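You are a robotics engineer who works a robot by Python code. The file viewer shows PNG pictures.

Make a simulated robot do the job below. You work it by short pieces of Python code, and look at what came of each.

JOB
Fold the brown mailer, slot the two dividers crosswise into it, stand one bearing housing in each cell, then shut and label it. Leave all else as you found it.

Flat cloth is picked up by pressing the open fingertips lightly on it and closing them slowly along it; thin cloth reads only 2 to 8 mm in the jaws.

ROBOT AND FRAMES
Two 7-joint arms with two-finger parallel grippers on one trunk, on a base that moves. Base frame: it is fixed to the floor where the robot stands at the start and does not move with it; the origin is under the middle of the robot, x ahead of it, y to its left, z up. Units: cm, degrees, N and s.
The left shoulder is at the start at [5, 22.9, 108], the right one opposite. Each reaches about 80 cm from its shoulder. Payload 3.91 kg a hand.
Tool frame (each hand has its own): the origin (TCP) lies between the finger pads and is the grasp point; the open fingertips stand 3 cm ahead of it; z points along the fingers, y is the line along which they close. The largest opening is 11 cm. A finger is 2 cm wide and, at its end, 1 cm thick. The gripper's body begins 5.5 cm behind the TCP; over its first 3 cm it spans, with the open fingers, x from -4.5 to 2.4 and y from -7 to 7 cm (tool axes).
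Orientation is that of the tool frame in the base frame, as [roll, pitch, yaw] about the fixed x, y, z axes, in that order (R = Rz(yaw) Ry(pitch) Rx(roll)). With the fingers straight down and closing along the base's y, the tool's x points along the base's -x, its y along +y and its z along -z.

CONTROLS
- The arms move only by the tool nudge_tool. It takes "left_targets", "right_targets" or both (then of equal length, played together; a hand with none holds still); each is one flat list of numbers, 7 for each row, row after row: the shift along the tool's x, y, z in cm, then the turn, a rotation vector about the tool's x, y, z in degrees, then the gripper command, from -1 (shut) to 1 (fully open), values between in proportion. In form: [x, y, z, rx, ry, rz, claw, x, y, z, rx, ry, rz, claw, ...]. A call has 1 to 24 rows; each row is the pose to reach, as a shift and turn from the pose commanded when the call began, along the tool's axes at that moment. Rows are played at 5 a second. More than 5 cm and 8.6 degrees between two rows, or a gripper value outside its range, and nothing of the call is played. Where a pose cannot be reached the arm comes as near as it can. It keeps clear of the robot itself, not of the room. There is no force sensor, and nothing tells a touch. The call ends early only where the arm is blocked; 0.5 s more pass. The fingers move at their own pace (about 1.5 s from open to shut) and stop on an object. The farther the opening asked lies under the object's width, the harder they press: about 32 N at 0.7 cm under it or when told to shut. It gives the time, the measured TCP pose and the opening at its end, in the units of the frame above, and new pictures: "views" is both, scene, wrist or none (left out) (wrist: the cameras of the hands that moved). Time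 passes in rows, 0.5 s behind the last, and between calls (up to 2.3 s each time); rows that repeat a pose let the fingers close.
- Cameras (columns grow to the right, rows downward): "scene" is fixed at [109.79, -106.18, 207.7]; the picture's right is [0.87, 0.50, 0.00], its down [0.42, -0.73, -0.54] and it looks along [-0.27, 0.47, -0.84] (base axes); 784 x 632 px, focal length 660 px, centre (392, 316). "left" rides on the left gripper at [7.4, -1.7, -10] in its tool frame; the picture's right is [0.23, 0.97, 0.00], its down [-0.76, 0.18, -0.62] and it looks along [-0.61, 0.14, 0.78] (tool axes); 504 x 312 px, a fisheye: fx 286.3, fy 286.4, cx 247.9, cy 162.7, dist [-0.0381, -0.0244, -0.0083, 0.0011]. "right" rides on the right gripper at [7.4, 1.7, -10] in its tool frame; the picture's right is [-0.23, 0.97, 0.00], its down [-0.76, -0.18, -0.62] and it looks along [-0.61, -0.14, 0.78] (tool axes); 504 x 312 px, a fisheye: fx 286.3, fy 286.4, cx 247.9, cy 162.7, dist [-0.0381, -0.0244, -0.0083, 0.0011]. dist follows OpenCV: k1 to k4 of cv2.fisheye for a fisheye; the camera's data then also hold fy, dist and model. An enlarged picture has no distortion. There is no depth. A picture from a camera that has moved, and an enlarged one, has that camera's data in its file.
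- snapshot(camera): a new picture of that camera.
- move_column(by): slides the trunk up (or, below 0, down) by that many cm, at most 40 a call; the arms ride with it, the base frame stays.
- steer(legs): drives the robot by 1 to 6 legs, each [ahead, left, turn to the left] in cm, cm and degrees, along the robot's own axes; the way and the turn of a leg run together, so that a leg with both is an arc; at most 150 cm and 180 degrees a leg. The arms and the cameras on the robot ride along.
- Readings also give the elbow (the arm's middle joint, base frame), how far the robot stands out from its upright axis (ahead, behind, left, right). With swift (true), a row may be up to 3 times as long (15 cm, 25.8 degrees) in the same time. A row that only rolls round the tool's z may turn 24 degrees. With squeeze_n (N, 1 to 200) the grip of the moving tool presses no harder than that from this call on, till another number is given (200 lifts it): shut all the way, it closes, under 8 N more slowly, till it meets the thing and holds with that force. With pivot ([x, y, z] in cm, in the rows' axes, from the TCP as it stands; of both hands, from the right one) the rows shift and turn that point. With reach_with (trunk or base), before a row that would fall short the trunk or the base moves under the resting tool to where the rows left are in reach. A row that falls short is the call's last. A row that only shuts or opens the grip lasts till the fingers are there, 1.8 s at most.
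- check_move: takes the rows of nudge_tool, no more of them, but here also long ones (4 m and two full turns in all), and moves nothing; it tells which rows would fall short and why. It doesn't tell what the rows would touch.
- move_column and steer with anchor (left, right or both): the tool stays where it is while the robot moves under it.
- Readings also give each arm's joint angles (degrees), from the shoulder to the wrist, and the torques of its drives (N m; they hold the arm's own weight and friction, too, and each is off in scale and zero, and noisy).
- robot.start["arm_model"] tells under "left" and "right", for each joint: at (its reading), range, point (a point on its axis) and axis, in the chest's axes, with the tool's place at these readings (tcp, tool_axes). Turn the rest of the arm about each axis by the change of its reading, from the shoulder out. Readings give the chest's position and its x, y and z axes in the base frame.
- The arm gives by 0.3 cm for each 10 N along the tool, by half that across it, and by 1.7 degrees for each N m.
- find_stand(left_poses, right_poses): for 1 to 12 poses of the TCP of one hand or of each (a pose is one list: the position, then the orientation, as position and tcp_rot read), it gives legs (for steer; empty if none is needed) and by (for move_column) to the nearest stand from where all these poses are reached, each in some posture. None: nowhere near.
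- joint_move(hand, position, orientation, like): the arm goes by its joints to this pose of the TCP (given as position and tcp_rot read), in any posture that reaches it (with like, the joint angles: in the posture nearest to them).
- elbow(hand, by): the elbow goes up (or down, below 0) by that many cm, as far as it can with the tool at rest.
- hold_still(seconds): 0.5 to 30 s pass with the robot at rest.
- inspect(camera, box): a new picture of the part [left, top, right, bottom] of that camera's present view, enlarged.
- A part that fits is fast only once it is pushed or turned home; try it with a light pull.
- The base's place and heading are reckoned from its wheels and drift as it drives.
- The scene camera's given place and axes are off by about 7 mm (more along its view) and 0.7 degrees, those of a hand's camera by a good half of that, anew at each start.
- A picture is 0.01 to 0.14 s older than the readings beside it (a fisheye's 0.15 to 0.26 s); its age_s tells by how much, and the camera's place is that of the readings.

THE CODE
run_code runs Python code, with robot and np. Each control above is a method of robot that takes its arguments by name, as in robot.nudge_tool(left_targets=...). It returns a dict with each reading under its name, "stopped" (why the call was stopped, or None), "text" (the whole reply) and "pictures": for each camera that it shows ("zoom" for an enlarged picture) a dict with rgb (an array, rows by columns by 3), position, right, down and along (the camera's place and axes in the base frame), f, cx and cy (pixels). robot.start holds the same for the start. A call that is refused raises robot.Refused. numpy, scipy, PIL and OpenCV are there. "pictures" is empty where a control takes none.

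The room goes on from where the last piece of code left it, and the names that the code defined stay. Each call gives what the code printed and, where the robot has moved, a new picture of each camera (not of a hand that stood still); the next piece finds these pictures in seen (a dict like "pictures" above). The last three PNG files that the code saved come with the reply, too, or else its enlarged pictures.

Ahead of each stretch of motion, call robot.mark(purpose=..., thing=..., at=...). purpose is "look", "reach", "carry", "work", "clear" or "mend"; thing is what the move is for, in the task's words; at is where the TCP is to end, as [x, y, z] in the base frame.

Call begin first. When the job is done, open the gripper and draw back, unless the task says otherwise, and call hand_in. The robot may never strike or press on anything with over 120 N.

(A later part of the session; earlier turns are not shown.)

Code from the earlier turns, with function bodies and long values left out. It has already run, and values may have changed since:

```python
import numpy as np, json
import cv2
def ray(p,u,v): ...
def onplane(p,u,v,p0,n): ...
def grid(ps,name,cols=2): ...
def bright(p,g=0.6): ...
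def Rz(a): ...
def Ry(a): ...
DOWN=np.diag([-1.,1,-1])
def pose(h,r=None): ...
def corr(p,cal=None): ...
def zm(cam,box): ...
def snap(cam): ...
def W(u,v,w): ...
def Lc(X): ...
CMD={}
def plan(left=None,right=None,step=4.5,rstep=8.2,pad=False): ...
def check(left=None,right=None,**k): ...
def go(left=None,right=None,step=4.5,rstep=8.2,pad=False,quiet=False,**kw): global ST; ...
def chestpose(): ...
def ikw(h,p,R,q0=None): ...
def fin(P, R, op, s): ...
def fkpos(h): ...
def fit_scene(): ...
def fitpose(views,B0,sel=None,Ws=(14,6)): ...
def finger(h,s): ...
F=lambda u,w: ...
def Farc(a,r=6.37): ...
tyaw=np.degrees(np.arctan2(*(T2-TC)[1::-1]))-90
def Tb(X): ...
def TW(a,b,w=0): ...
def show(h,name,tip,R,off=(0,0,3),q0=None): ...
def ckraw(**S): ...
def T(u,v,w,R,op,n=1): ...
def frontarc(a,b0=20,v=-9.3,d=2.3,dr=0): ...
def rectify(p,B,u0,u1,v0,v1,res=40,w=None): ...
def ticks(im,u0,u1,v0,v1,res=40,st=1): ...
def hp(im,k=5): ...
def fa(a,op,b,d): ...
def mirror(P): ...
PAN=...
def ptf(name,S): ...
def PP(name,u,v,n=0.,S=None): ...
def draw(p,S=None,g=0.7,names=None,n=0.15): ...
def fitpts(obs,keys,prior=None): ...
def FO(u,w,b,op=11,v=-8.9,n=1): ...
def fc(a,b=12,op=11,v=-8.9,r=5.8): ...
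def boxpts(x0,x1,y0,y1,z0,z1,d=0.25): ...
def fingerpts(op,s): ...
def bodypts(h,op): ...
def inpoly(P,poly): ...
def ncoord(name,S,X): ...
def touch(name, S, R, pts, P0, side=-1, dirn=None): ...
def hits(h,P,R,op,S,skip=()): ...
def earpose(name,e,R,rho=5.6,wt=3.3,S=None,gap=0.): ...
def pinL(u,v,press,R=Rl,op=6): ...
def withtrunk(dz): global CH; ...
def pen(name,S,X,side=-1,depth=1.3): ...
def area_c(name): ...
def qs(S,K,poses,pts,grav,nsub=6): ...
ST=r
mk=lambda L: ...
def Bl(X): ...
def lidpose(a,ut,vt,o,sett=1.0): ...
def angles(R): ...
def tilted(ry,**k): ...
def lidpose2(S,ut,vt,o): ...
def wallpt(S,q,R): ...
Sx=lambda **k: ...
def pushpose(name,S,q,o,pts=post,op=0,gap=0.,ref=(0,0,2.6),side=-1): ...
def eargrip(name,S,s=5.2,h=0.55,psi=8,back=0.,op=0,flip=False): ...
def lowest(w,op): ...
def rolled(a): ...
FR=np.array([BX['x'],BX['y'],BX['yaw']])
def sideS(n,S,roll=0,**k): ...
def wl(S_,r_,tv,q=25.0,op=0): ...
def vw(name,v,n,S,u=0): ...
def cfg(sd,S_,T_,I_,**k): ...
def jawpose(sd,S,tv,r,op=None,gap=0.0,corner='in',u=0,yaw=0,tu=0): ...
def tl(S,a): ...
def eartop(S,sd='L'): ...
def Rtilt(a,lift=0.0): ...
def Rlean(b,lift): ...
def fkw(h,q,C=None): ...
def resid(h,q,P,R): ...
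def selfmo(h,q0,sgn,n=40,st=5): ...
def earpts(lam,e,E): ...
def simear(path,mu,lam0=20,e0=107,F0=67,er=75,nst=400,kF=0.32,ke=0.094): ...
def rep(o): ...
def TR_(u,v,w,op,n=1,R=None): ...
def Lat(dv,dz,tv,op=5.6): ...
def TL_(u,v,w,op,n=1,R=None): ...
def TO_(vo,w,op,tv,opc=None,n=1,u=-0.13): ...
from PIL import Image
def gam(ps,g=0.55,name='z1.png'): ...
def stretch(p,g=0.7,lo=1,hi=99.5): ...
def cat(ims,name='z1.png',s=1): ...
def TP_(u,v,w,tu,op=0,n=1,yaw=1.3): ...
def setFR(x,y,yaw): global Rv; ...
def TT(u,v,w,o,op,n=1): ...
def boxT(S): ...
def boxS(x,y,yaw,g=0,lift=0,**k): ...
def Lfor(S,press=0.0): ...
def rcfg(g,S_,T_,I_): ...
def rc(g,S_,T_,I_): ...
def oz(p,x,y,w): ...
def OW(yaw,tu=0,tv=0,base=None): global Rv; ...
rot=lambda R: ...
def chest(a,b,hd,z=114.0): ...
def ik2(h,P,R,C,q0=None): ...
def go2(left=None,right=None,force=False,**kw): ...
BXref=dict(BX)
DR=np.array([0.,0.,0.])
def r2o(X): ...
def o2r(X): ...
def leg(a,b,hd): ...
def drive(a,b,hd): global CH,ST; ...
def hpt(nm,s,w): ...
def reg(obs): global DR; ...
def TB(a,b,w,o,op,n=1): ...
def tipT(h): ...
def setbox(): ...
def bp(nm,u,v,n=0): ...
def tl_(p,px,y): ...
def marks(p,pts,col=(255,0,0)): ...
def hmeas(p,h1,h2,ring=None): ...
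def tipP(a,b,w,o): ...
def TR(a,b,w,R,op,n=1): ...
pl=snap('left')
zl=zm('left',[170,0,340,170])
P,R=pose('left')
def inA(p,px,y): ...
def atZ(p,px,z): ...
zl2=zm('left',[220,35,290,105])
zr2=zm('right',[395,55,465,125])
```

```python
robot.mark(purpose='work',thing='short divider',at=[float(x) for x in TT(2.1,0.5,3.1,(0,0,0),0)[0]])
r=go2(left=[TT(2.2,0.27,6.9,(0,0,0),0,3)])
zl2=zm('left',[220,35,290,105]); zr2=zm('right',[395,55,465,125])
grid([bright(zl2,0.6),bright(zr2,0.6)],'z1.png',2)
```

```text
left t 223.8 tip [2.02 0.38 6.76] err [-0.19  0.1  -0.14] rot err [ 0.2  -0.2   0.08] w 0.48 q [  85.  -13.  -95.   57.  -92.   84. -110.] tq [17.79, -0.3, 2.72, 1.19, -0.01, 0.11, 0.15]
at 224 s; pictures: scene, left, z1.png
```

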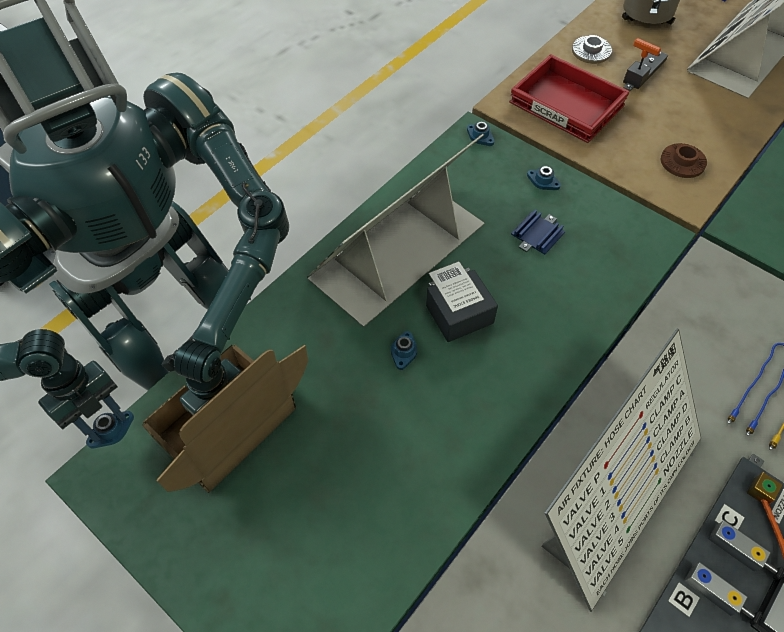

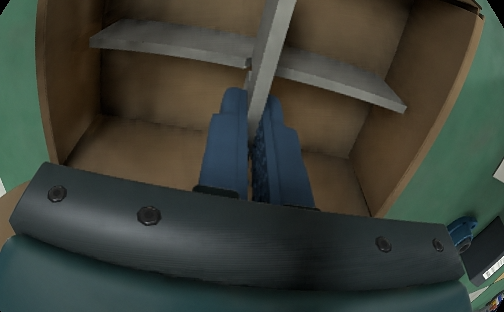

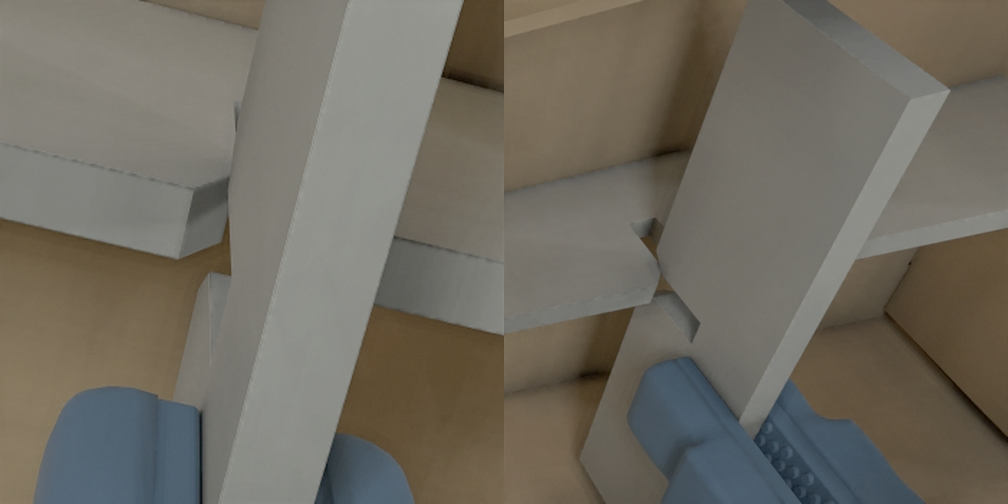

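```python
r=go2(left=[TT(2.27,0.38,4.7,(0,0,0),0,4)])
zl2=zm('left',[220,35,290,105]); zr2=zm('right',[395,55,465,125])
grid([bright(zl2,0.6),bright(zr2,0.6)],'z1.png',2)
```

```text
left t 225.1 tip [2.14 0.5  4.47] err [-0.14  0.11 -0.23] rot err [ 0.2  -0.2   0.18] w 0.48 q [  83.  -14.  -97.   56.  -93.   82. -111.] tq [17.62, -2.21, 2.62, 0.93, 0.02, 0.14, 0.09]
at 225 s; pictures: scene, left, z1.png
```

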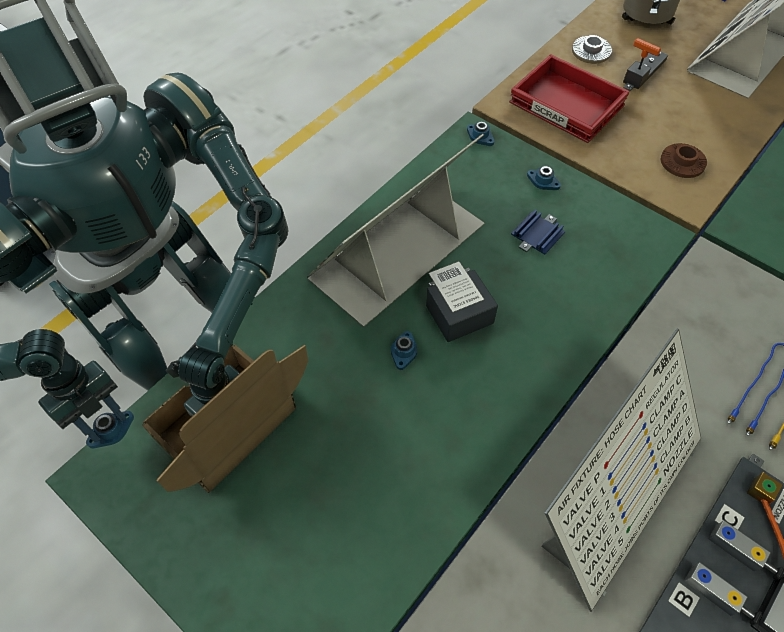

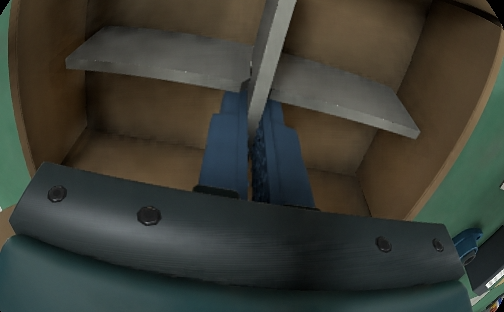

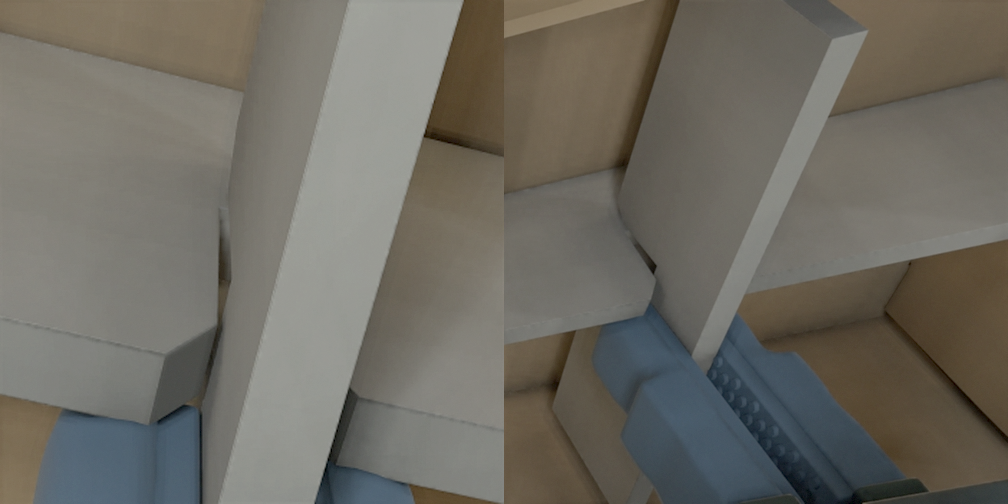

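```python
r=go2(left=[TT(1.95,-0.1,3.6,(0,0,0),0,3),TT(1.95,-0.1,2.85,(0,0,0),0,2)])
zl2=zm('left',[215,45,295,125]); zr2=zm('right',[385,45,465,125])
grid([bright(zl2,0.6),bright(zr2,0.6)],'z1.png',2)
```

```text
left t 226.4 tip [1.87 0.1  2.81] err [-0.09  0.19 -0.04] rot err [ 0.2  -0.2   0.18] w 0.48 q [  81.  -15.  -98.   54.  -94.   81. -111.] tq [15.73, -1.07, 2.14, 1.37, 0.06, 0.46, 0.16]
at 226 s; pictures: scene, left, z1.png
```

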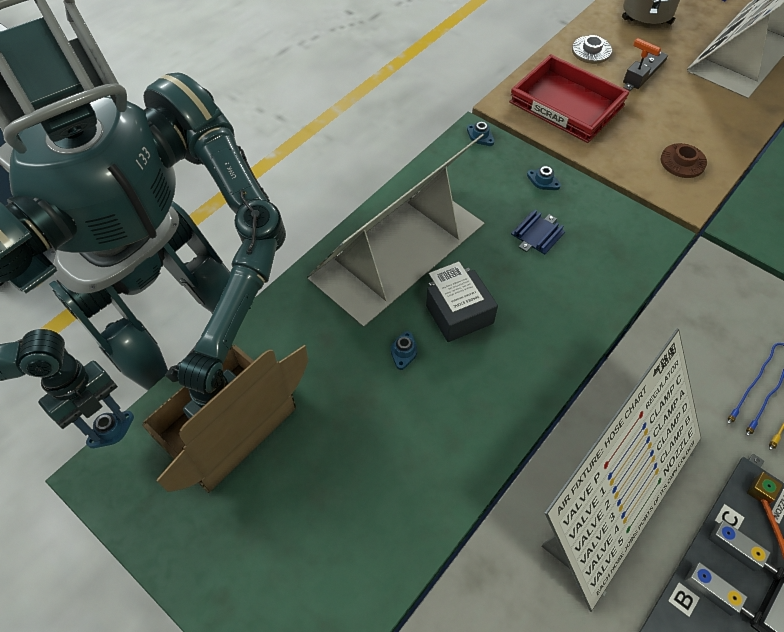

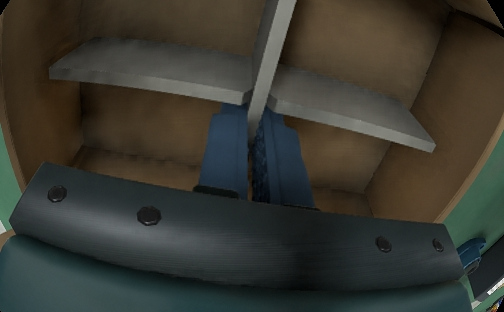

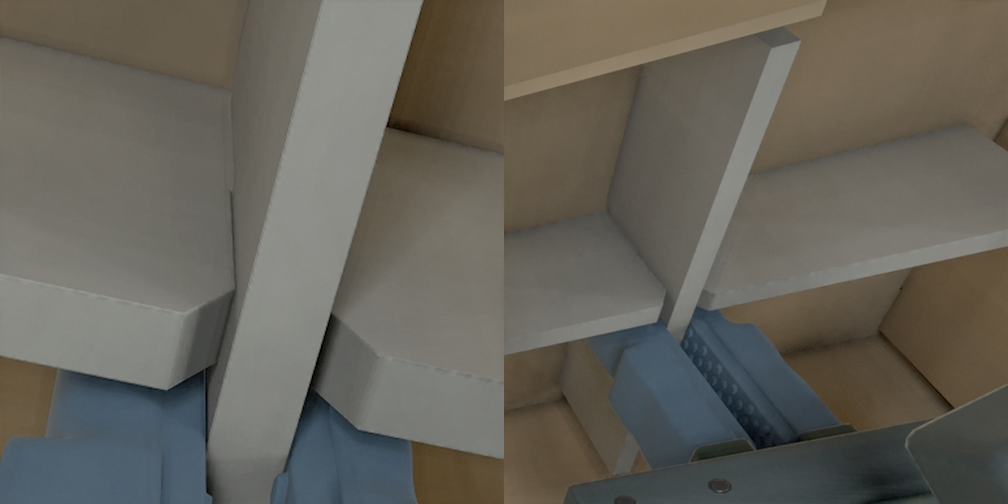

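```python
def tri2(p1,px1,p2,px2):
    o1,d1=ray(corr(p1),*px1);o2,d2=ray(corr(p2),*px2);A=np.c_[d1,-d2];t=np.linalg.lstsq(A,o2-o1,rcond=None)[0];a,b=o1+d1*t[0],o2+d2*t[1];return np.round(Lc((a+b)/2),2),round(np.linalg.norm(a-b),2)
print('B mouth back -v',tri2(zl2,(167,389),zr2,(662-504,311)),'front',tri2(zl2,(186,311),zr2,(664-504,291)))
P,R=pose('left')
for px in [(772-504,45),(666-504,325)]: print('A top from R cam',inA(zr2,px,-0.3))
for px in [(609-504,211)]: print('A bottom at B',inA(zr2,px,-0.3))
for px in [(0,277),(186,311),(167,389),(379,357),(362,430)]: print(np.round(Lc(oz(zl2,*px,5.35)),2))
print(np.round(Lc(oz(zl2,0,37,0.38)),2),np.round(Lc(oz(zl2,230,92,0.38)),2))
```

```text
B mouth back -v (array([ 0.3 , -0.67,  5.32]), np.float64(0.52)) front (array([-0.16, -0.62,  5.  ]), np.float64(0.53))
A top from R cam (array([-7.14, -0.23,  5.23]), array([ 9.  , -0.3 ,  0.55]))
A top from R cam (array([ 0.75, -0.21,  5.17]), array([ 1.11, -0.3 ,  0.63]))
A bottom at B (array([-0.28, -0.2 ,  0.61]), array([ 2.16, -0.3 ,  5.2 ]))
[-0.05 -2.09  5.35]
[-0.09 -0.81  5.35]
[ 0.52 -0.81  5.35]
[-0.06  0.59  5.35]
[0.52 0.64 5.35]
[-0.09 -2.55  0.38] [-0.08 -0.39  0.38]
at 226 s; pictures: none, as the robot has not moved
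```

```python
zr3=zm('right',[160,20,340,200]); Image.fromarray(bright(zr3,0.7)).save('z1.png')
P,R=pose('right'); tip=Lc(P+R@[0,0,3]); print(tip,angles(R))
pr=snap('right')
for px,w in [((181,107),1.1),((315,89),1.1),((250,134),4.0)]: print(np.round(Lc(oz(pr,*px,tip[2]-1.74+w))-tip,2))
```

```text
[ -8.73 -16.68  14.01] [-1.9 13.8 -1.1]
[-1.05 -3.6  -0.64]
[-0.18  3.84 -0.64]
[-0.73  0.21  2.26]
at 226 s; pictures: z1.png
```

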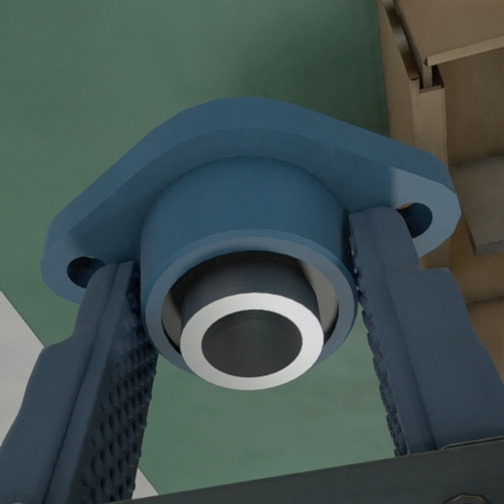

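```python
for px,w in [((85,272),1.1),((411,219),1.1),((252,341),4.0),((41,270),1.1),((461,205),1.1)]: print(np.round(Lc(oz(zr3,*px,tip[2]-1.74+w))-tip,2))
# ring ellipse extremes to check height/size
for px in [(181,345),(325,338),(252,293),(252,390)]: print('ring',np.round(Lc(oz(zr3,*px,tip[2]-1.74+4.0))-tip,2))
for px in [(249,98),(249,127)]: print('flange near edge',np.round(Lc(oz(zr3,*px,tip[2]-1.74+(0 if px[1]<110 else 1.1)))-tip,2))
```

```text
[-0.83 -3.53 -0.64]
[-0.19  3.75 -0.64]
[-0.57  0.19  2.26]
[-1.17 -4.45 -0.64]
[-0.26  4.81 -0.64]
ring [-0.87 -1.16  2.26]
ring [-0.23  1.58  2.26]
ring [-1.8   0.51  2.26]
ring [ 0.92 -0.19  2.26]
flange near edge [-3.19  0.99 -1.74]
flange near edge [-3.23  0.95 -0.64]
at 226 s; pictures: none, as the robot has not moved
```

```python
RH=Rz(5.0)@CMD['right'][1]
print(angles(RH),angles(CMD['right'][1]))
def TL(u,v,w,R,op,n=1): return (W(u,v,w)-R@np.array([0,0,3.]),R,op,n)
robot.mark(purpose='clear',thing='short divider',at=[float(x) for x in TT(-15,42,15,(90,0,0),0)[0]])
Lw=[TT(1.95,-0.1,2.85,(0,0,0),2.4),TT(1.9,0,10,(0,0,0),2.4,3),TT(-3,10,13.5,(10,0,0),3.5)]
r=go2(left=Lw)
robot.mark(purpose='carry',thing='bearing housing',at=[float(x) for x in TL(4.9,5.67,2.1,RH,0)[0]])
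r=go2(left=[TT(-9,25,15,(45,0,0),6),TT(-15,42,15,(90,0,0),7.5)],right=[TL(-2,-6,12.5,Rz(-2)@RH,0,4),TL(4.3,4.8,10.8,RH,0,3),TL(4.9,5.6,10,RH,0,2)],pad=True)
pr=snap('right'); Image.fromarray(cv2.resize(draw(pr,g=0.6,names=['base','F','B','SL','SR']),None,fx=2,fy=2)).save('z1.png')
```

```text
[ 3.3 13.8  0.1] [-1.8 13.8 -1.1]
left t 228.7 tip [-2.73  9.84 13.68] err [ 0.27 -0.16  0.18] rot err [-0.   -0.   -0.22] w 3.53 q [ 92.   8. -91.  91. -88.  89. -88.] tq [17.41, -0.36, 3.71, 0.59, 0.09, 0.3, 0.07]
left t 231.4 tip [-14.83  41.78  14.94] err [ 0.17 -0.21 -0.06] rot err [-0.1  -0.1  -0.02] w 7.54 q [ 95.  78. -90. 138. -86.  92. -32.] tq [8.11, -1.26, 2.28, 0.67, -0.06, 0.22, 0.08]
right t 231.4 tip [ 4.96  5.58 10.08] err [ 0.06 -0.02  0.08] rot err [-0.01  0.1  -0.1 ] w 4.47 q [  87.   29.  -92.  101. -106.   83. -108.] tq [16.25, 0.06, 9.28, -0.04, -0.4, -0.22, -0.08]
at 231 s; pictures: scene, right, left, z1.png
```

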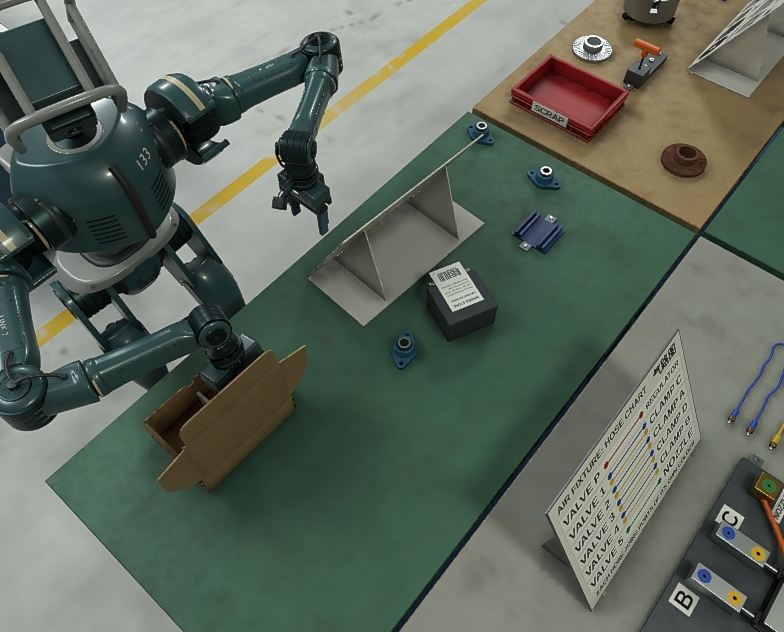

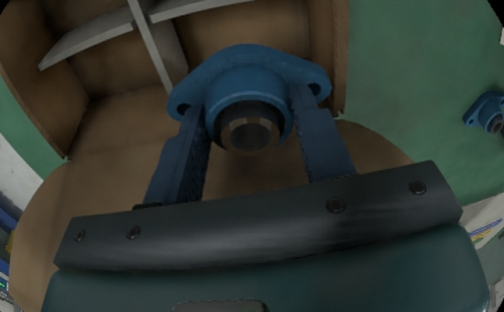

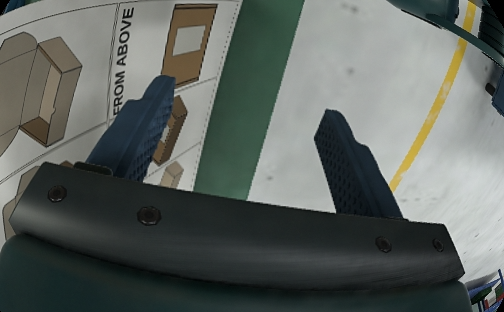

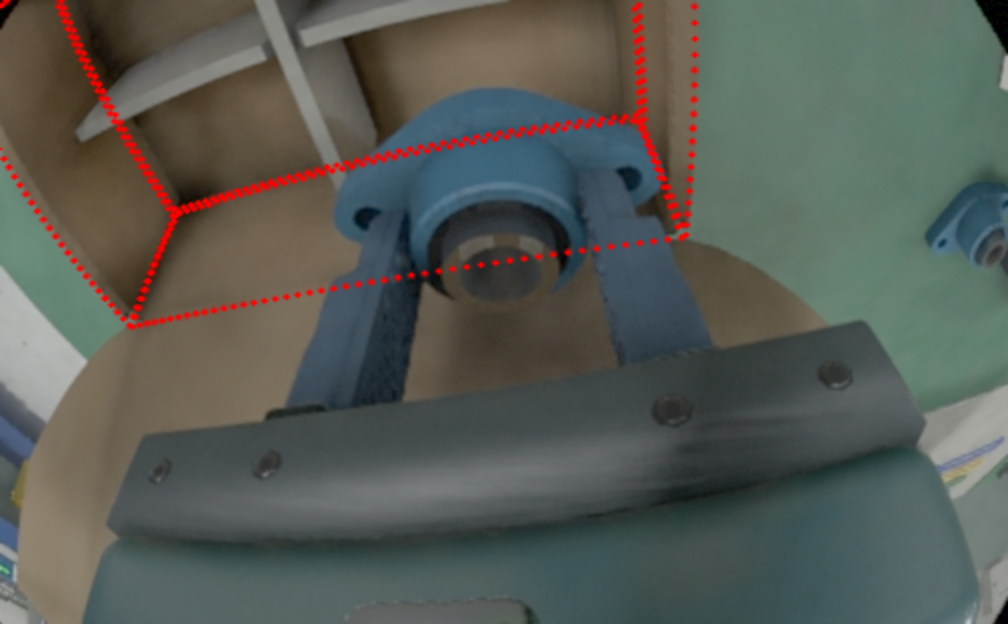

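```python
za=zm('right',[110,0,230,120]); zb=zm('right',[260,0,380,120]); grid([bright(za,0.6),bright(zb,0.6)],'z1.png',2)
for px in [(138,0),(172,85),(152,22),(250,1),(41,70),(133,29)]: print('div',px,np.round(Lc(oz(pr,*px,5.35)),2))
for px in [(336,0),(334,60),(332,108),(349,0),(345,112)]: print('wall',px,np.round(Lc(oz(pr,*px,7.4)),2))
```

```text
div (138, 0) [-1.69  0.47  5.35]
div (172, 85) [5.14 0.39 5.35]
div (152, 22) [0.07 0.79 5.35]
div (250, 1) [0.2  6.76 5.35]
div (41, 70) [ 0.11 -9.43  5.35]
div (133, 29) [ 0.12 -0.56  5.35]
wall (336, 0) [-0.12 11.21  7.4 ]
wall (334, 60) [ 3.8  11.04  7.4 ]
wall (332, 108) [ 7.69 10.99  7.4 ]
wall (349, 0) [-0.1  11.94  7.4 ]
wall (345, 112) [ 8.21 11.96  7.4 ]
at 231 s; pictures: z1.png
```

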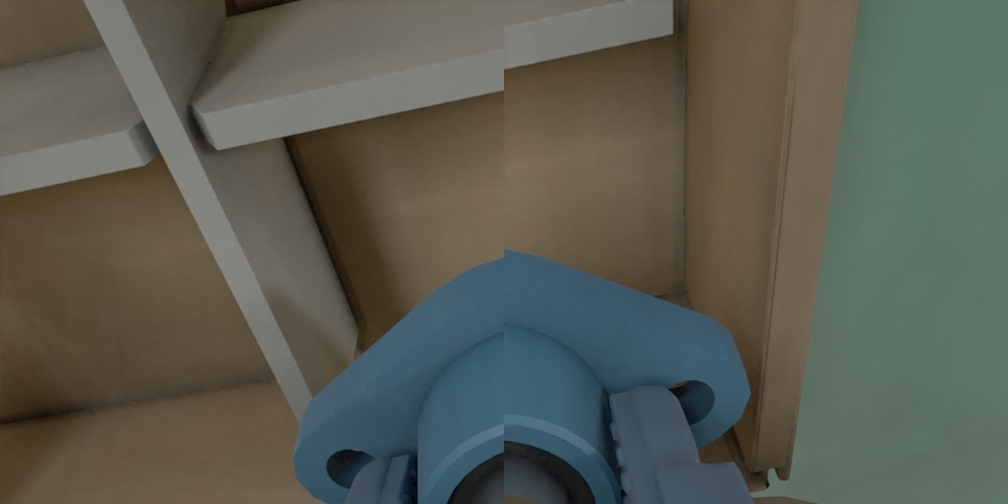

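```python
for px in [(123,0),(311,397),(216,150),(504,91)]: print('div',px,np.round(Lc(oz(za,*px,5.35)),2))
for px in [(792-504,0),(756-504,460),(859-504,0),(792-504,470)]: print('wall top',px,np.round(Lc(oz(zb,*px,7.4)),2))
for px in [(687-504,40),(686-504,292)]: print('wall foot',px,np.round(Lc(oz(zb,*px,0.38)),2))
P,R=pose('right'); tip=Lc(P+R@[0,0,3])
print('ends',np.round(Lc(oz(za,293,460,tip[2]-0.64)),2),np.round(Lc(oz(zb,750-504,392,tip[2]-0.64)),2))
```

```text
div (123, 0) [-2.11  0.43  5.35]
div (311, 397) [5.41 0.37 5.35]
div (216, 150) [0.18 0.78 5.35]
div (504, 91) [0.21 5.9  5.35]
wall top (288, 0) [-0.65 11.03  7.4 ]
wall top (252, 460) [ 7.72 11.18  7.4 ]
wall top (355, 0) [-0.48 11.94  7.4 ]
wall top (288, 470) [ 8.17 11.97  7.4 ]
wall foot (183, 40) [ 2.17 10.9   0.38]
wall foot (182, 292) [ 8.06 10.96  0.38]
ends [3.81 1.26 9.44] [ 4.22 10.36  9.44]
at 231 s; pictures: none, as the robot has not moved
```

```python
r=go2(right=[TL(4.8,5.58,3.5,RH,0,3),TL(4.8,5.58,2.1,RH,0,2)])
```

```text
right t 232.7 tip [4.85 5.56 2.07] err [ 0.05 -0.02 -0.03] rot err [ 0.  -0.  -0.1] w 4.47 q [  80.   28.  -97.   98. -115.   76. -107.] tq [15.15, -0.13, 8.64, 1.13, -0.42, -0.28, -0.07]
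at 233 s; pictures: scene, right
```

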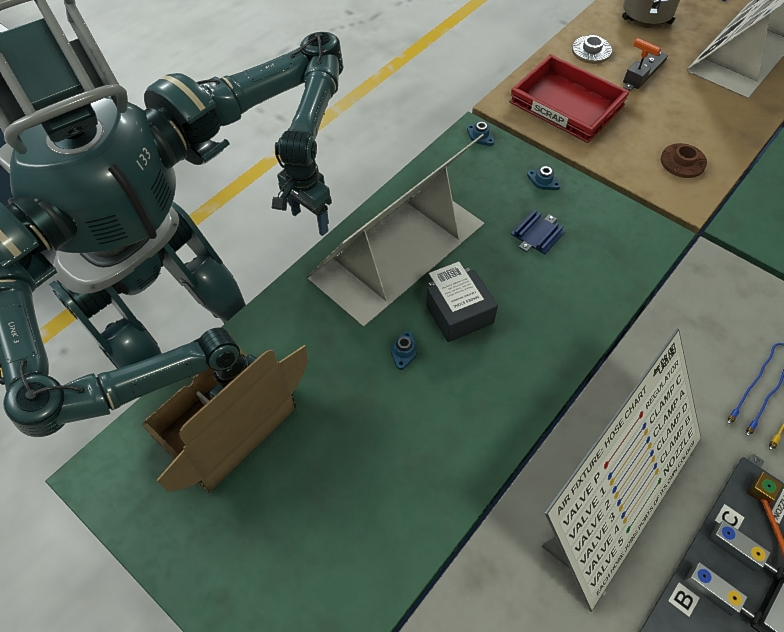

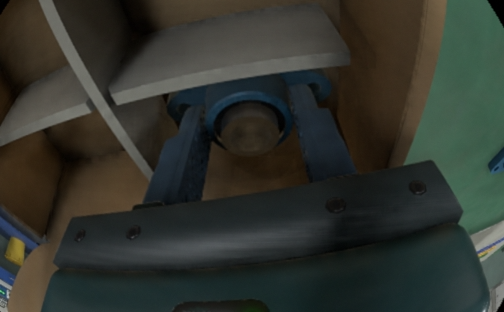

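```python
def segpts(a,b,n=25): return np.linspace(np.array(a,float),np.array(b,float),n)
CHT=np.vstack([np.linspace(p,q,40) for p,q in zip(segpts((6.2,68.7,0),(20.4,67.5,26.5)),segpts((10,110,0),(24,108.5,26.5)))])
def boxcloud(S,names=('lid','tuck','WL','WR')):
    out=[]
    for k in names:
        R,t=ptf(k,S);P=np.array(PAN[k][3]);P=np.vstack([np.linspace(a,b,12,endpoint=False) for a,b in zip(P,np.roll(P,-1,0))]);c=P.mean(0)
        for s in (1,0.7,0.35): out.append(np.c_[c+(P-c)*s,np.zeros(len(P))]@R.T+t)
    return np.vstack(out)
LID=np.array([Tb(x) for x in boxcloud(BXref)]); print(LID.min(0),LID.max(0))
def dseg(C,a,b):
    d=b-a;t=np.clip((C-a)@d/(d@d),0,1);return np.linalg.norm(C-(a+t[:,None]*d),axis=1).min()
def HO(ang,lean): # tool R in ref frame: jaws along table angle ang+90, tips leaning toward table angle ang
    return Rz(tyaw+ang)@Ry(-lean)@DOWN
def armclear(h,C,q0,a,b,w,R):
    P=TW(a,b,w)-R@[0,0,3]; q,e,pts=ik2(h,P,R,C,q0); T=np.array([Tb(p) for p in pts]); el,wr=T[3],T[5]
    tipp=Tb(P+R@[0,0,3]); Rt=Rz(-tyaw)@R
    b1,b2=tipp+Rt@[-1,-7,-10],tipp+Rt@[-1,7,-10]; cam=tipp+Rt@[7.4,0,-13]
    return q,round(e,2),np.round(el),{n:np.round([dseg(Cc,T[1],el),dseg(Cc,el,wr),dseg(Cc,b1,b2),dseg(Cc,cam,cam+0.01)],1).tolist() for n,Cc in (('chart',CHT),('lid',LID))}
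qR=np.array(ST['right_joint angles'])
for st in [(-26,64,0),(-26,68,0),(-26,72,0),(-26,66,5)]:
    C=chest(*st,z=114.5); print(st)
    for t in [(19.5,55,13,20),(28,60,12,25),(35,67.5,9,28),(36.2,68.2,1.75,28),(23.4,25.6,2.1,-1.6)]:
        q,e,el,cl=armclear('right',C,qR,*t[:3],HO(t[3],18)); print('  ',t,np.round(q).astype(int),e,el,cl)
```

```text
[26.86 13.84  7.81] [28.67 48.07 30.86]
(-26, 64, 0)
   (19.5, 55, 13, 20) [  90   38  -91  115 -106   80 -121] 0.0 [ 5. 24. 34.] {'chart': [45.6, 18.2, 7.5, 18.6], 'lid': [23.7, 18.7, 8.6, 19.6]}
   (28, 60, 12, 25) [  88   24  -90   91 -104   76 -137] 0.0 [ 8. 30. 34.] {'chart': [39.7, 12.4, 5.0, 12.4], 'lid': [20.5, 14.0, 4.8, 12.7]}
   (35, 67.5, 9, 28) [  84    4  -89   58 -104   72 -152] 0.0 [10. 41. 32.] {'chart': [28.8, 9.4, 11.4, 9.4], 'lid': [18.8, 13.7, 14.7, 14.6]}
   (36.2, 68.2, 1.75, 28) [  77   -2  -91   46 -106   64 -157] 0.0 [ 9. 44. 28.] {'chart': [25.8, 9.1, 15.9, 13.1], 'lid': [19.6, 11.4, 16.4, 15.3]}
   (23.4, 25.6, 2.1, -1.6) [  79   70  -97  100 -108   59 -142] 0.0 [-9. 13. 32.] {'chart': [48.5, 41.9, 36.1, 42.2], 'lid': [37.9, 11.3, 6.0, 15.0]}
(-26, 68, 0)
   (19.5, 55, 13, 20) [  89   45  -91  118 -105   79 -126] 0.0 [ 2. 25. 34.] {'chart': [44.5, 18.2, 7.5, 18.6], 'lid': [26.2, 19.3, 8.6, 19.6]}
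   (28, 60, 12, 25) [  88   30  -90   94 -104   75 -140] 0.0 [ 7. 31. 34.] {'chart': [39.3, 12.4, 5.0, 12.4], 'lid': [21.9, 14.6, 4.8, 12.7]}
   (35, 67.5, 9, 28) [  84   11  -89   64 -103   71 -153] 0.0 [10. 41. 32.] {'chart': [28.8, 9.4, 11.4, 9.4], 'lid': [19.1, 13.8, 14.7, 14.6]}
   (36.2, 68.2, 1.75, 28) [  78    6  -91   54 -106   64 -157] 0.0 [ 9. 44. 28.] {'chart': [25.9, 9.1, 15.9, 13.1], 'lid': [19.4, 11.3, 16.4, 15.3]}
   (23.4, 25.6, 2.1, -1.6) [  78   73  -96   96 -105   57 -151] 0.0 [-10.  16.  32.] {'chart': [46.4, 41.9, 36.1, 42.2], 'lid': [38.9, 11.3, 6.0, 15.0]}
(-26, 72, 0)
   (19.5, 55, 13, 20) [  89   52  -90  119 -104   77 -131] 0.0 [-0. 26. 34.] {'chart': [43.3, 18.2, 7.5, 18.6], 'lid': [28.9, 19.7, 8.6, 19.6]}
   (28, 60, 12, 25) [  88   37  -90   97 -103   75 -144] 0.0 [ 5. 32. 34.] {'chart': [38.6, 12.4, 5.0, 12.4], 'lid': [23.6, 15.2, 4.8, 12.7]}
   (35, 67.5, 9, 28) [  84   17  -89   69 -103   71 -154] 0.0 [ 9. 42. 32.] {'chart': [28.5, 9.3, 11.4, 9.4], 'lid': [19.7, 14.0, 14.7, 14.6]}
   (36.2, 68.2, 1.75, 28) [  78   12  -92   60 -105   64 -158] 0.0 [ 9. 44. 28.] {'chart': [25.7, 9.0, 15.9, 13.1], 'lid': [19.8, 11.5, 16.4, 15.3]}
   (23.4, 25.6, 2.1, -1.6) [  77   75  -95   91 -100   56 -159] 0.0 [-11.  20.  32.] {'chart': [44.6, 41.9, 36.1, 42.2], 'lid': [39.6, 11.3, 6.0, 15.0]}
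(-26, 66, 5)
   (19.5, 55, 13, 20) [  90   48  -91  121 -106   80 -121] 0.0 [ 5. 24. 35.] {'chart': [44.0, 18.2, 7.5, 18.6], 'lid': [23.7, 18.7, 8.6, 19.6]}
   (28, 60, 12, 25) [  88   35  -90   98 -104   76 -135] 0.0 [ 9. 30. 34.] {'chart': [39.5, 12.4, 5.0, 12.4], 'lid': [19.7, 13.7, 4.8, 12.7]}
   (35, 67.5, 9, 28) [  85   16  -90   69 -104   72 -148] 0.0 [12. 40. 32.] {'chart': [29.5, 9.6, 11.4, 9.4], 'lid': [17.0, 13.1, 14.7, 14.6]}
   (36.2, 68.2, 1.75, 28) [  78   11  -92   59 -107   64 -151] 0.0 [11. 42. 28.] {'chart': [26.9, 9.5, 15.9, 13.1], 'lid': [17.3, 10.3, 16.4, 15.3]}
   (23.4, 25.6, 2.1, -1.6) [  78   80  -98  102 -107   56 -146] 0.0 [-9. 14. 33.] {'chart': [45.6, 41.9, 36.1, 42.2], 'lid': [38.2, 11.3, 6.0, 15.0]}
at 233 s; pictures: none, as the robot has not moved
```

```python
robot.mark(purpose='clear',thing='bearing housing',at=[float(x) for x in W(-2,0,15)])
def HOb(ang,lean): return Rz(FR[2]+ang)@Ry(-lean)@DOWN
r=go2(right=[TL(4.8,5.58,2.1,RH,5.7),TL(4.2,5.58,9,RH,5.7,3),TL(1.5,3.5,11.5,HOb(10,16),6.8),TL(-2,0,12,HOb(22,18),7.5)])
p_h2=snap('right')
robot.mark(purpose='reach',thing='bearing housing',at=[float(x) for x in r2o(TW(35.3,67.8,4.6))])
r=drive(-26,66,4)
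pr=snap('right'); print(tipT('right'),tipT('left'))
grid([bright(p_h2,0.6),draw(pr,g=0.6,names=['base','F','B','SL','WL'])],'z1.png',2)
```

```text
right t 235.4 tip [-1.88 -0.21 11.95] err [ 0.13 -0.2  -0.05] rot err [-0.13  0.06 -0.05] w 7.45 q [  88.   49.  -91.  125. -108.   78. -123.] tq [11.02, 0.65, 7.12, -0.2, -0.17, -0.36, -0.13]
leg [0.2, 20.5, 4.4] stopped None t 238.0 now [-26.2  67.2] 3.9 chest z 114.56
[17.1  55.74 12.05] [ 2.07 97.09 14.86]
at 238 s; pictures: scene, right, left, z1.png
```

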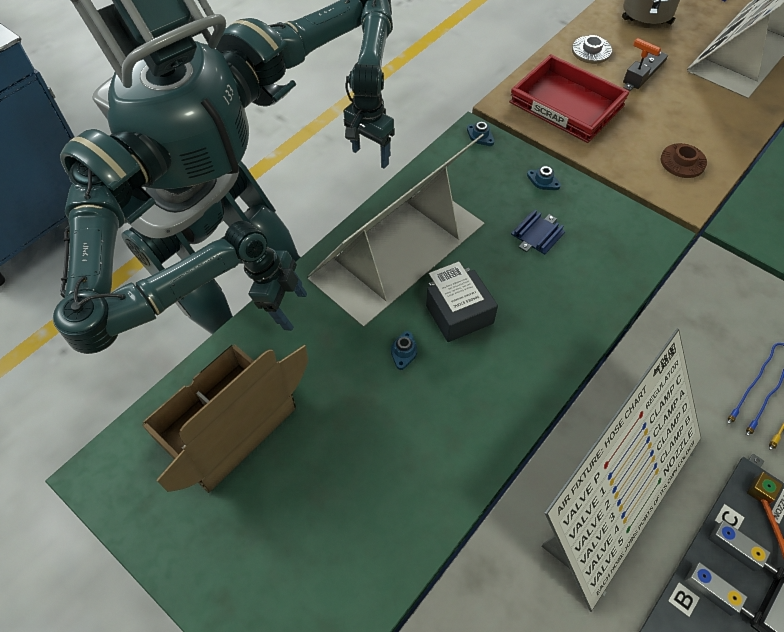

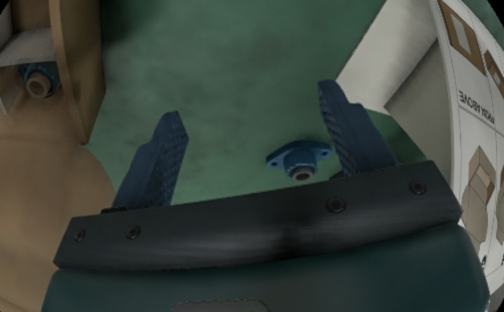

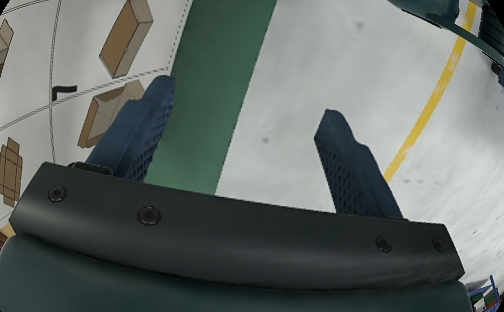

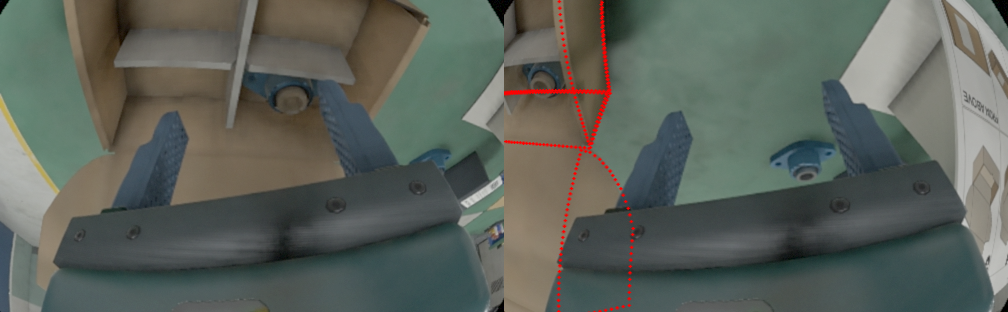

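```python
za=zm('right',[255,115,345,205]); zb=zm('right',[20,40,140,160])
grid([bright(za,0.6),bright(zb,0.6),marks(za,[hpt('H1',1,1.1),hpt('H1',-1,1.1),hpt('H1',0,4)]),draw(zb,g=0.6,names=['base','B','SL'])],'z1.png',2)
```

```text
at 238 s; pictures: z1.png
```

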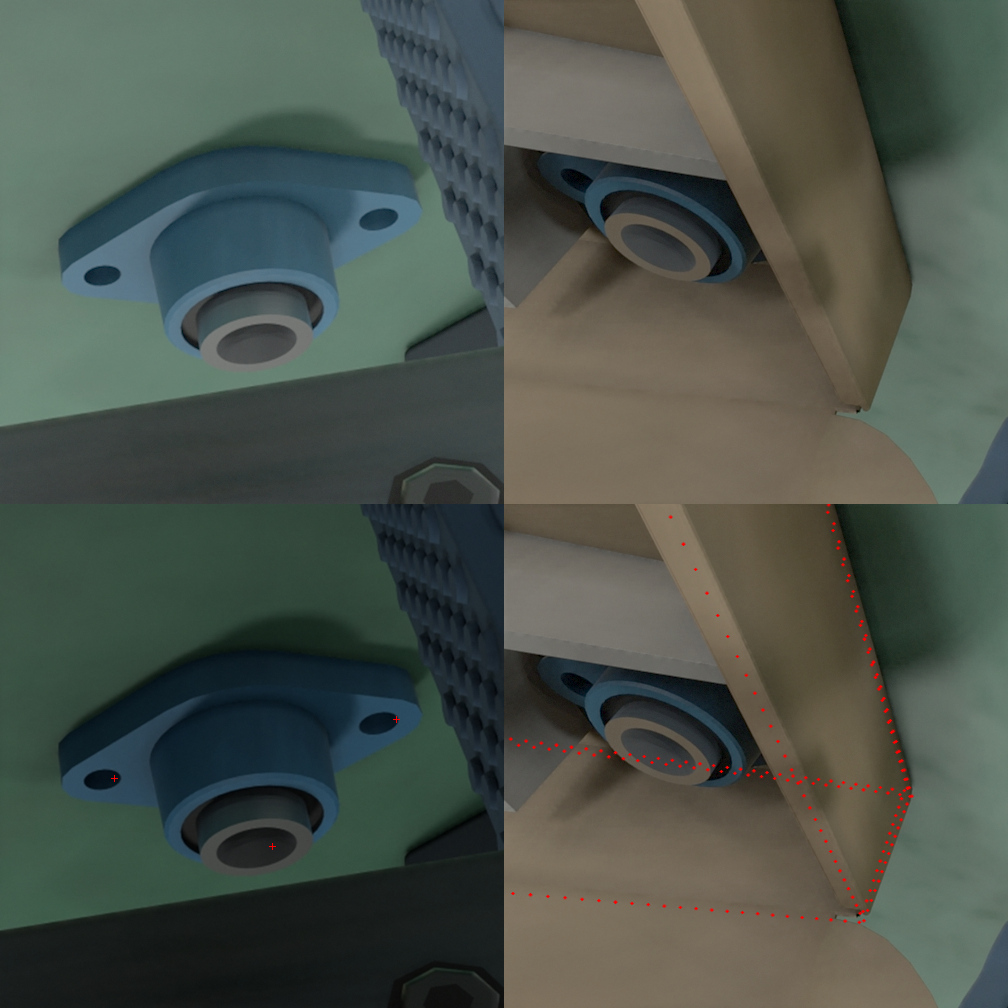

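```python
reg([(za,hpt('H1',-1,1.1),(102,275)),(za,hpt('H1',1,1.1),(379,219)),(za,hpt('H1',0,4),(256,343)),(zb,bp('base',8.5,11.85,-0.15),(912-504,283)),(zb,bp('SL',8.5,19.25),(866-504,407))]); setbox()
c,ang=hmeas(za,(102,275),(379,219),(256,343))
def HOo(ang,lean): return Rz(DR[2])@HO(ang,lean)
C=dict(ST); Cref=chest(*Tb(o2r(ST['chest position']))[:2],3.9,z=114.5)
for t in [(20,56.5,8,26),(24,59,6,28),(28,62,5.5,28),(32,65,5.5,28),(34.6,67.2,5.5,28)]:
    q,e,el,cl=armclear('right',Cref,np.array(ST['right_joint angles']),*t[:3],HO(t[3],18)); print('  ',t,np.round(q).astype(int),e,el,cl)
```

```text
DR [-0.49  0.51 -0.96] res [-0.02  0.05  0.11  0.1   0.08  0.1  -0.07 -0.09 -0.07  0.09]
centre [35.65 67.89] holes 7.17 axis 119.5 ring [35.6  67.84]
   (20, 56.5, 8, 26) [  84   43  -94  116 -112   74 -126] 0.0 [ 5. 25. 32.] {'chart': [43.7, 15.6, 6.1, 17.1], 'lid': [22.8, 17.4, 7.2, 18.5]}
   (24, 59, 6, 28) [  82   36  -94  104 -112   70 -132] 0.0 [ 7. 28. 31.] {'chart': [41.2, 12.0, 5.2, 14.2], 'lid': [21.0, 14.0, 4.6, 15.0]}
   (28, 62, 5.5, 28) [  82   28  -94   91 -110   69 -137] 0.0 [ 9. 32. 31.] {'chart': [37.5, 8.8, 7.4, 11.5], 'lid': [19.4, 12.1, 6.9, 13.2]}
   (32, 65, 5.5, 28) [  82   19  -92   77 -107   69 -143] 0.0 [10. 36. 30.] {'chart': [32.9, 8.0, 10.6, 10.5], 'lid': [18.2, 11.4, 11.1, 13.1]}
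   (34.6, 67.2, 5.5, 28) [  82   12  -91   65 -106   68 -148] 0.0 [11. 40. 30.] {'chart': [29.3, 8.7, 12.8, 10.7], 'lid': [17.9, 11.6, 14.3, 14.3]}
at 238 s; pictures: none, as the robot has not moved
```

```python
RA=HOo(29,18)
r=go2(right=[TR(20.5,56.8,7.5,HOo(27,18),7.5),TR(24,59.2,6,RA,7.5),TR(28.5,61.8,5.5,RA,7.5),TR(32.3,64.5,5.5,RA,7.5),TR(34.9,67.4,5.2,RA,7.5,2)])
za=zm('right',[160,10,340,190]); Image.fromarray(bright(za,0.7)).save('z1.png'); print(tipT('right'))
```

```text
right t 240.3 tip [15.08 36.82  5.07] err [-0.34  0.2  -0.13] rot err [-0.13  0.04 -0.04] w 7.45 q [  81.   15.  -92.   67. -106.   68. -148.] tq [16.29, 0.16, 6.87, 0.48, -0.22, -0.47, -0.09]
[34.56 67.6   5.07]
at 240 s; pictures: scene, right, z1.png
```

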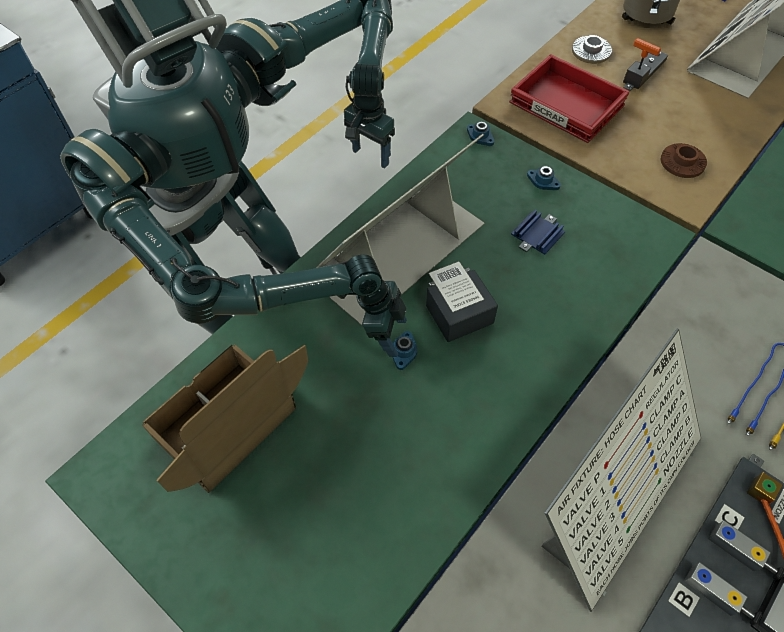

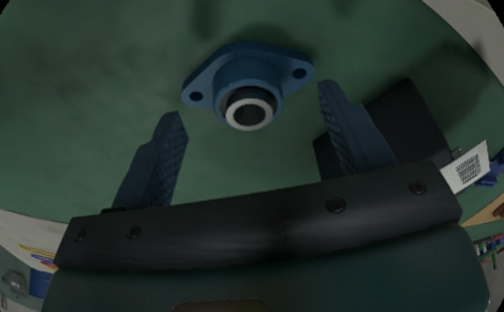

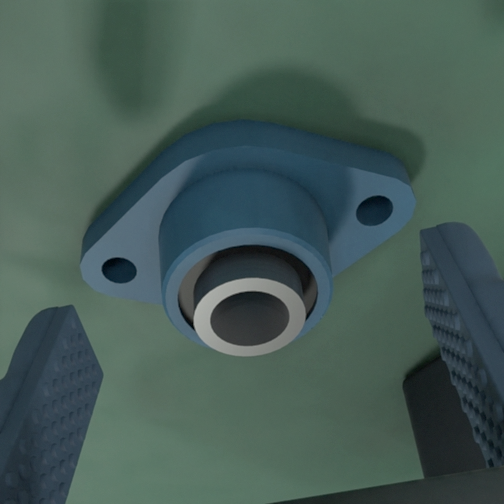

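```python
c,ang=hmeas(za,(119,270),(374,210),(250,317))
lab1=zm('right',[400,100,504,204]); lab2=zm('right',[310,60,500,250]); labs=zm('scene',[410,245,510,345]); DR_lab1=DR.copy()
grid([bright(lab1,0.7),bright(lab2,0.7)],'z1.png',2); Image.fromarray(bright(labs,0.7)).save('z2.png')
```

```text
centre [35.62 68.04] holes 7.12 axis 119.7 ring [35.52 68.01]
at 240 s; pictures: z1.png, z2.png
```

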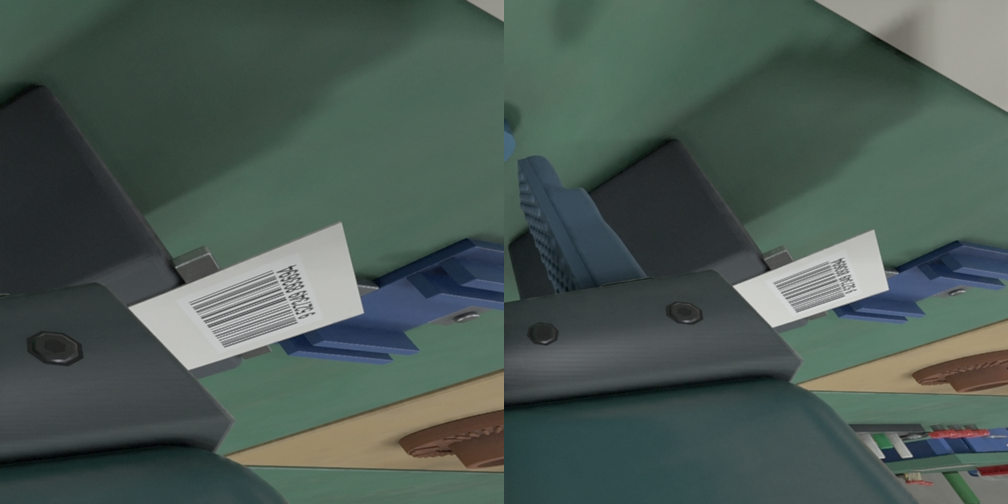

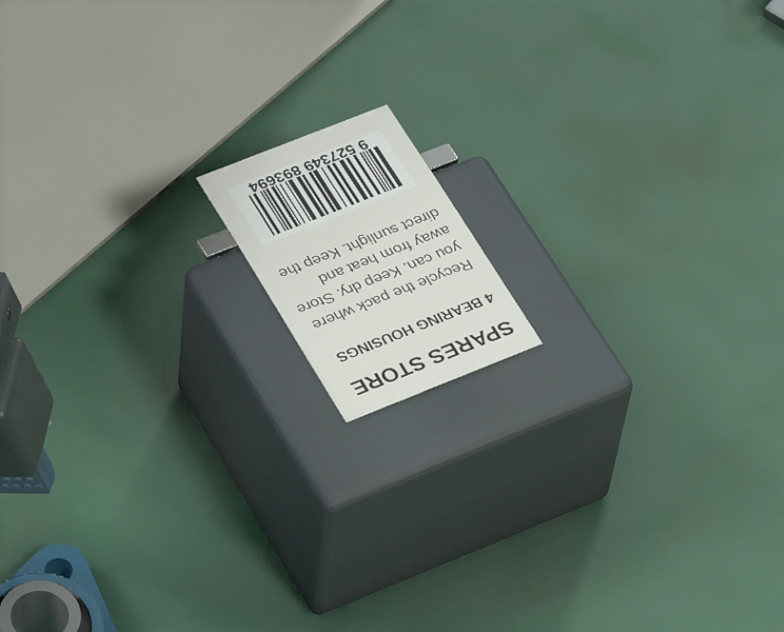

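```python
RA=HOo(29.6,18)
r=go2(right=[TR(36.05,68.08,1.85,RA,6.2,3),TR(36.05,68.08,1.85,RA,0)])
za=zm('right',[160,20,340,200]); Image.fromarray(bright(za,0.7)).save('z1.png'); print(tipT('right'))
```

```text
right t 242.3 tip [16.42 37.45  1.71] err [-0.13  0.11 -0.13] rot err [-0.02  0.22 -0.08] w 4.46 q [  78.   11.  -92.   59. -106.   64. -152.] tq [16.82, -0.55, 6.73, 0.34, -0.08, -0.43, -0.1]
[35.91 68.19  1.71]
at 242 s; pictures: scene, right, z1.png
```

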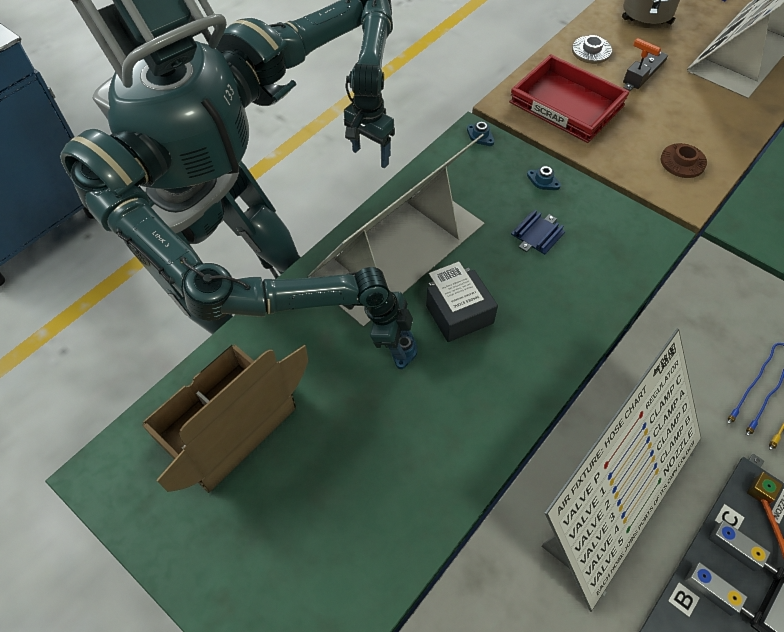

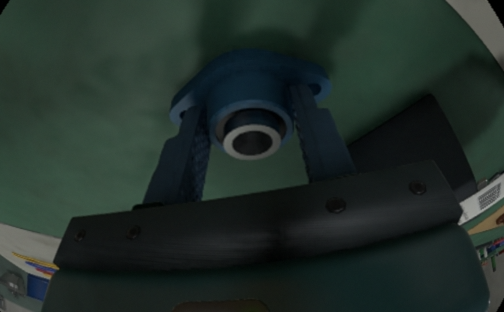

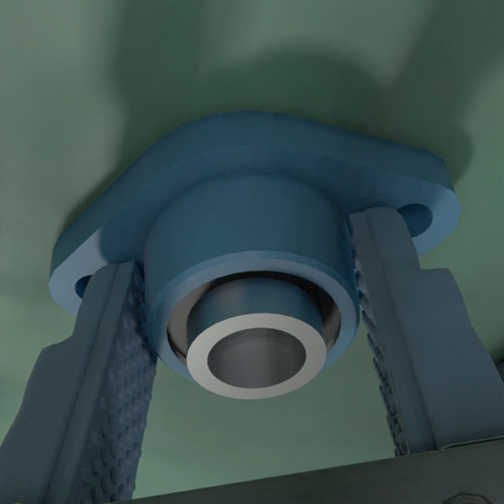

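```python
c,ang=hmeas(za,(93,288),(412,219),(257,357))
RB=HOb(0,18)
robot.mark(purpose='carry',thing='bearing housing',at=[float(x) for x in TL(4.6,-5.6,2.1,RB,0)[0]])
r=go2(right=[TR(35.4,67.6,4.3,RA,0,2),TR(32.3,64.5,5.3,RA,0),TR(28.5,61.8,5.5,RA,0),TR(24,59.2,6,RA,0),TR(19.5,55.8,8,HOo(27,18),0),TR(17,51,11.3,HOo(20,18),0),TL(0,8,11.5,HOb(8,18),0),TL(3.8,-4,10.8,RB,0),TL(4.5,-5.6,10,RB,0,2)])
pr=snap('right'); za=zm('right',[110,0,230,120]); zb=zm('right',[260,0,380,120]); grid([bright(za,0.6),bright(zb,0.6),draw(pr,g=0.6,names=['base','B','SR'])],'z1.png',2)
```

```text
centre [35.58 68.38] holes 7.33 axis 119.6 ring [35.56 68.39]
right t 246.6 tip [ 4.52 -5.75  9.98] err [ 0.01 -0.15 -0.02] rot err [ 0.   -0.2   0.25] w 4.46 q [  81.   85.  -87.  108. -102.   69. -148.] tq [9.08, 2.13, 9.35, -0.19, -0.39, -0.74, -0.06]
at 247 s; pictures: scene, right, z1.png
```

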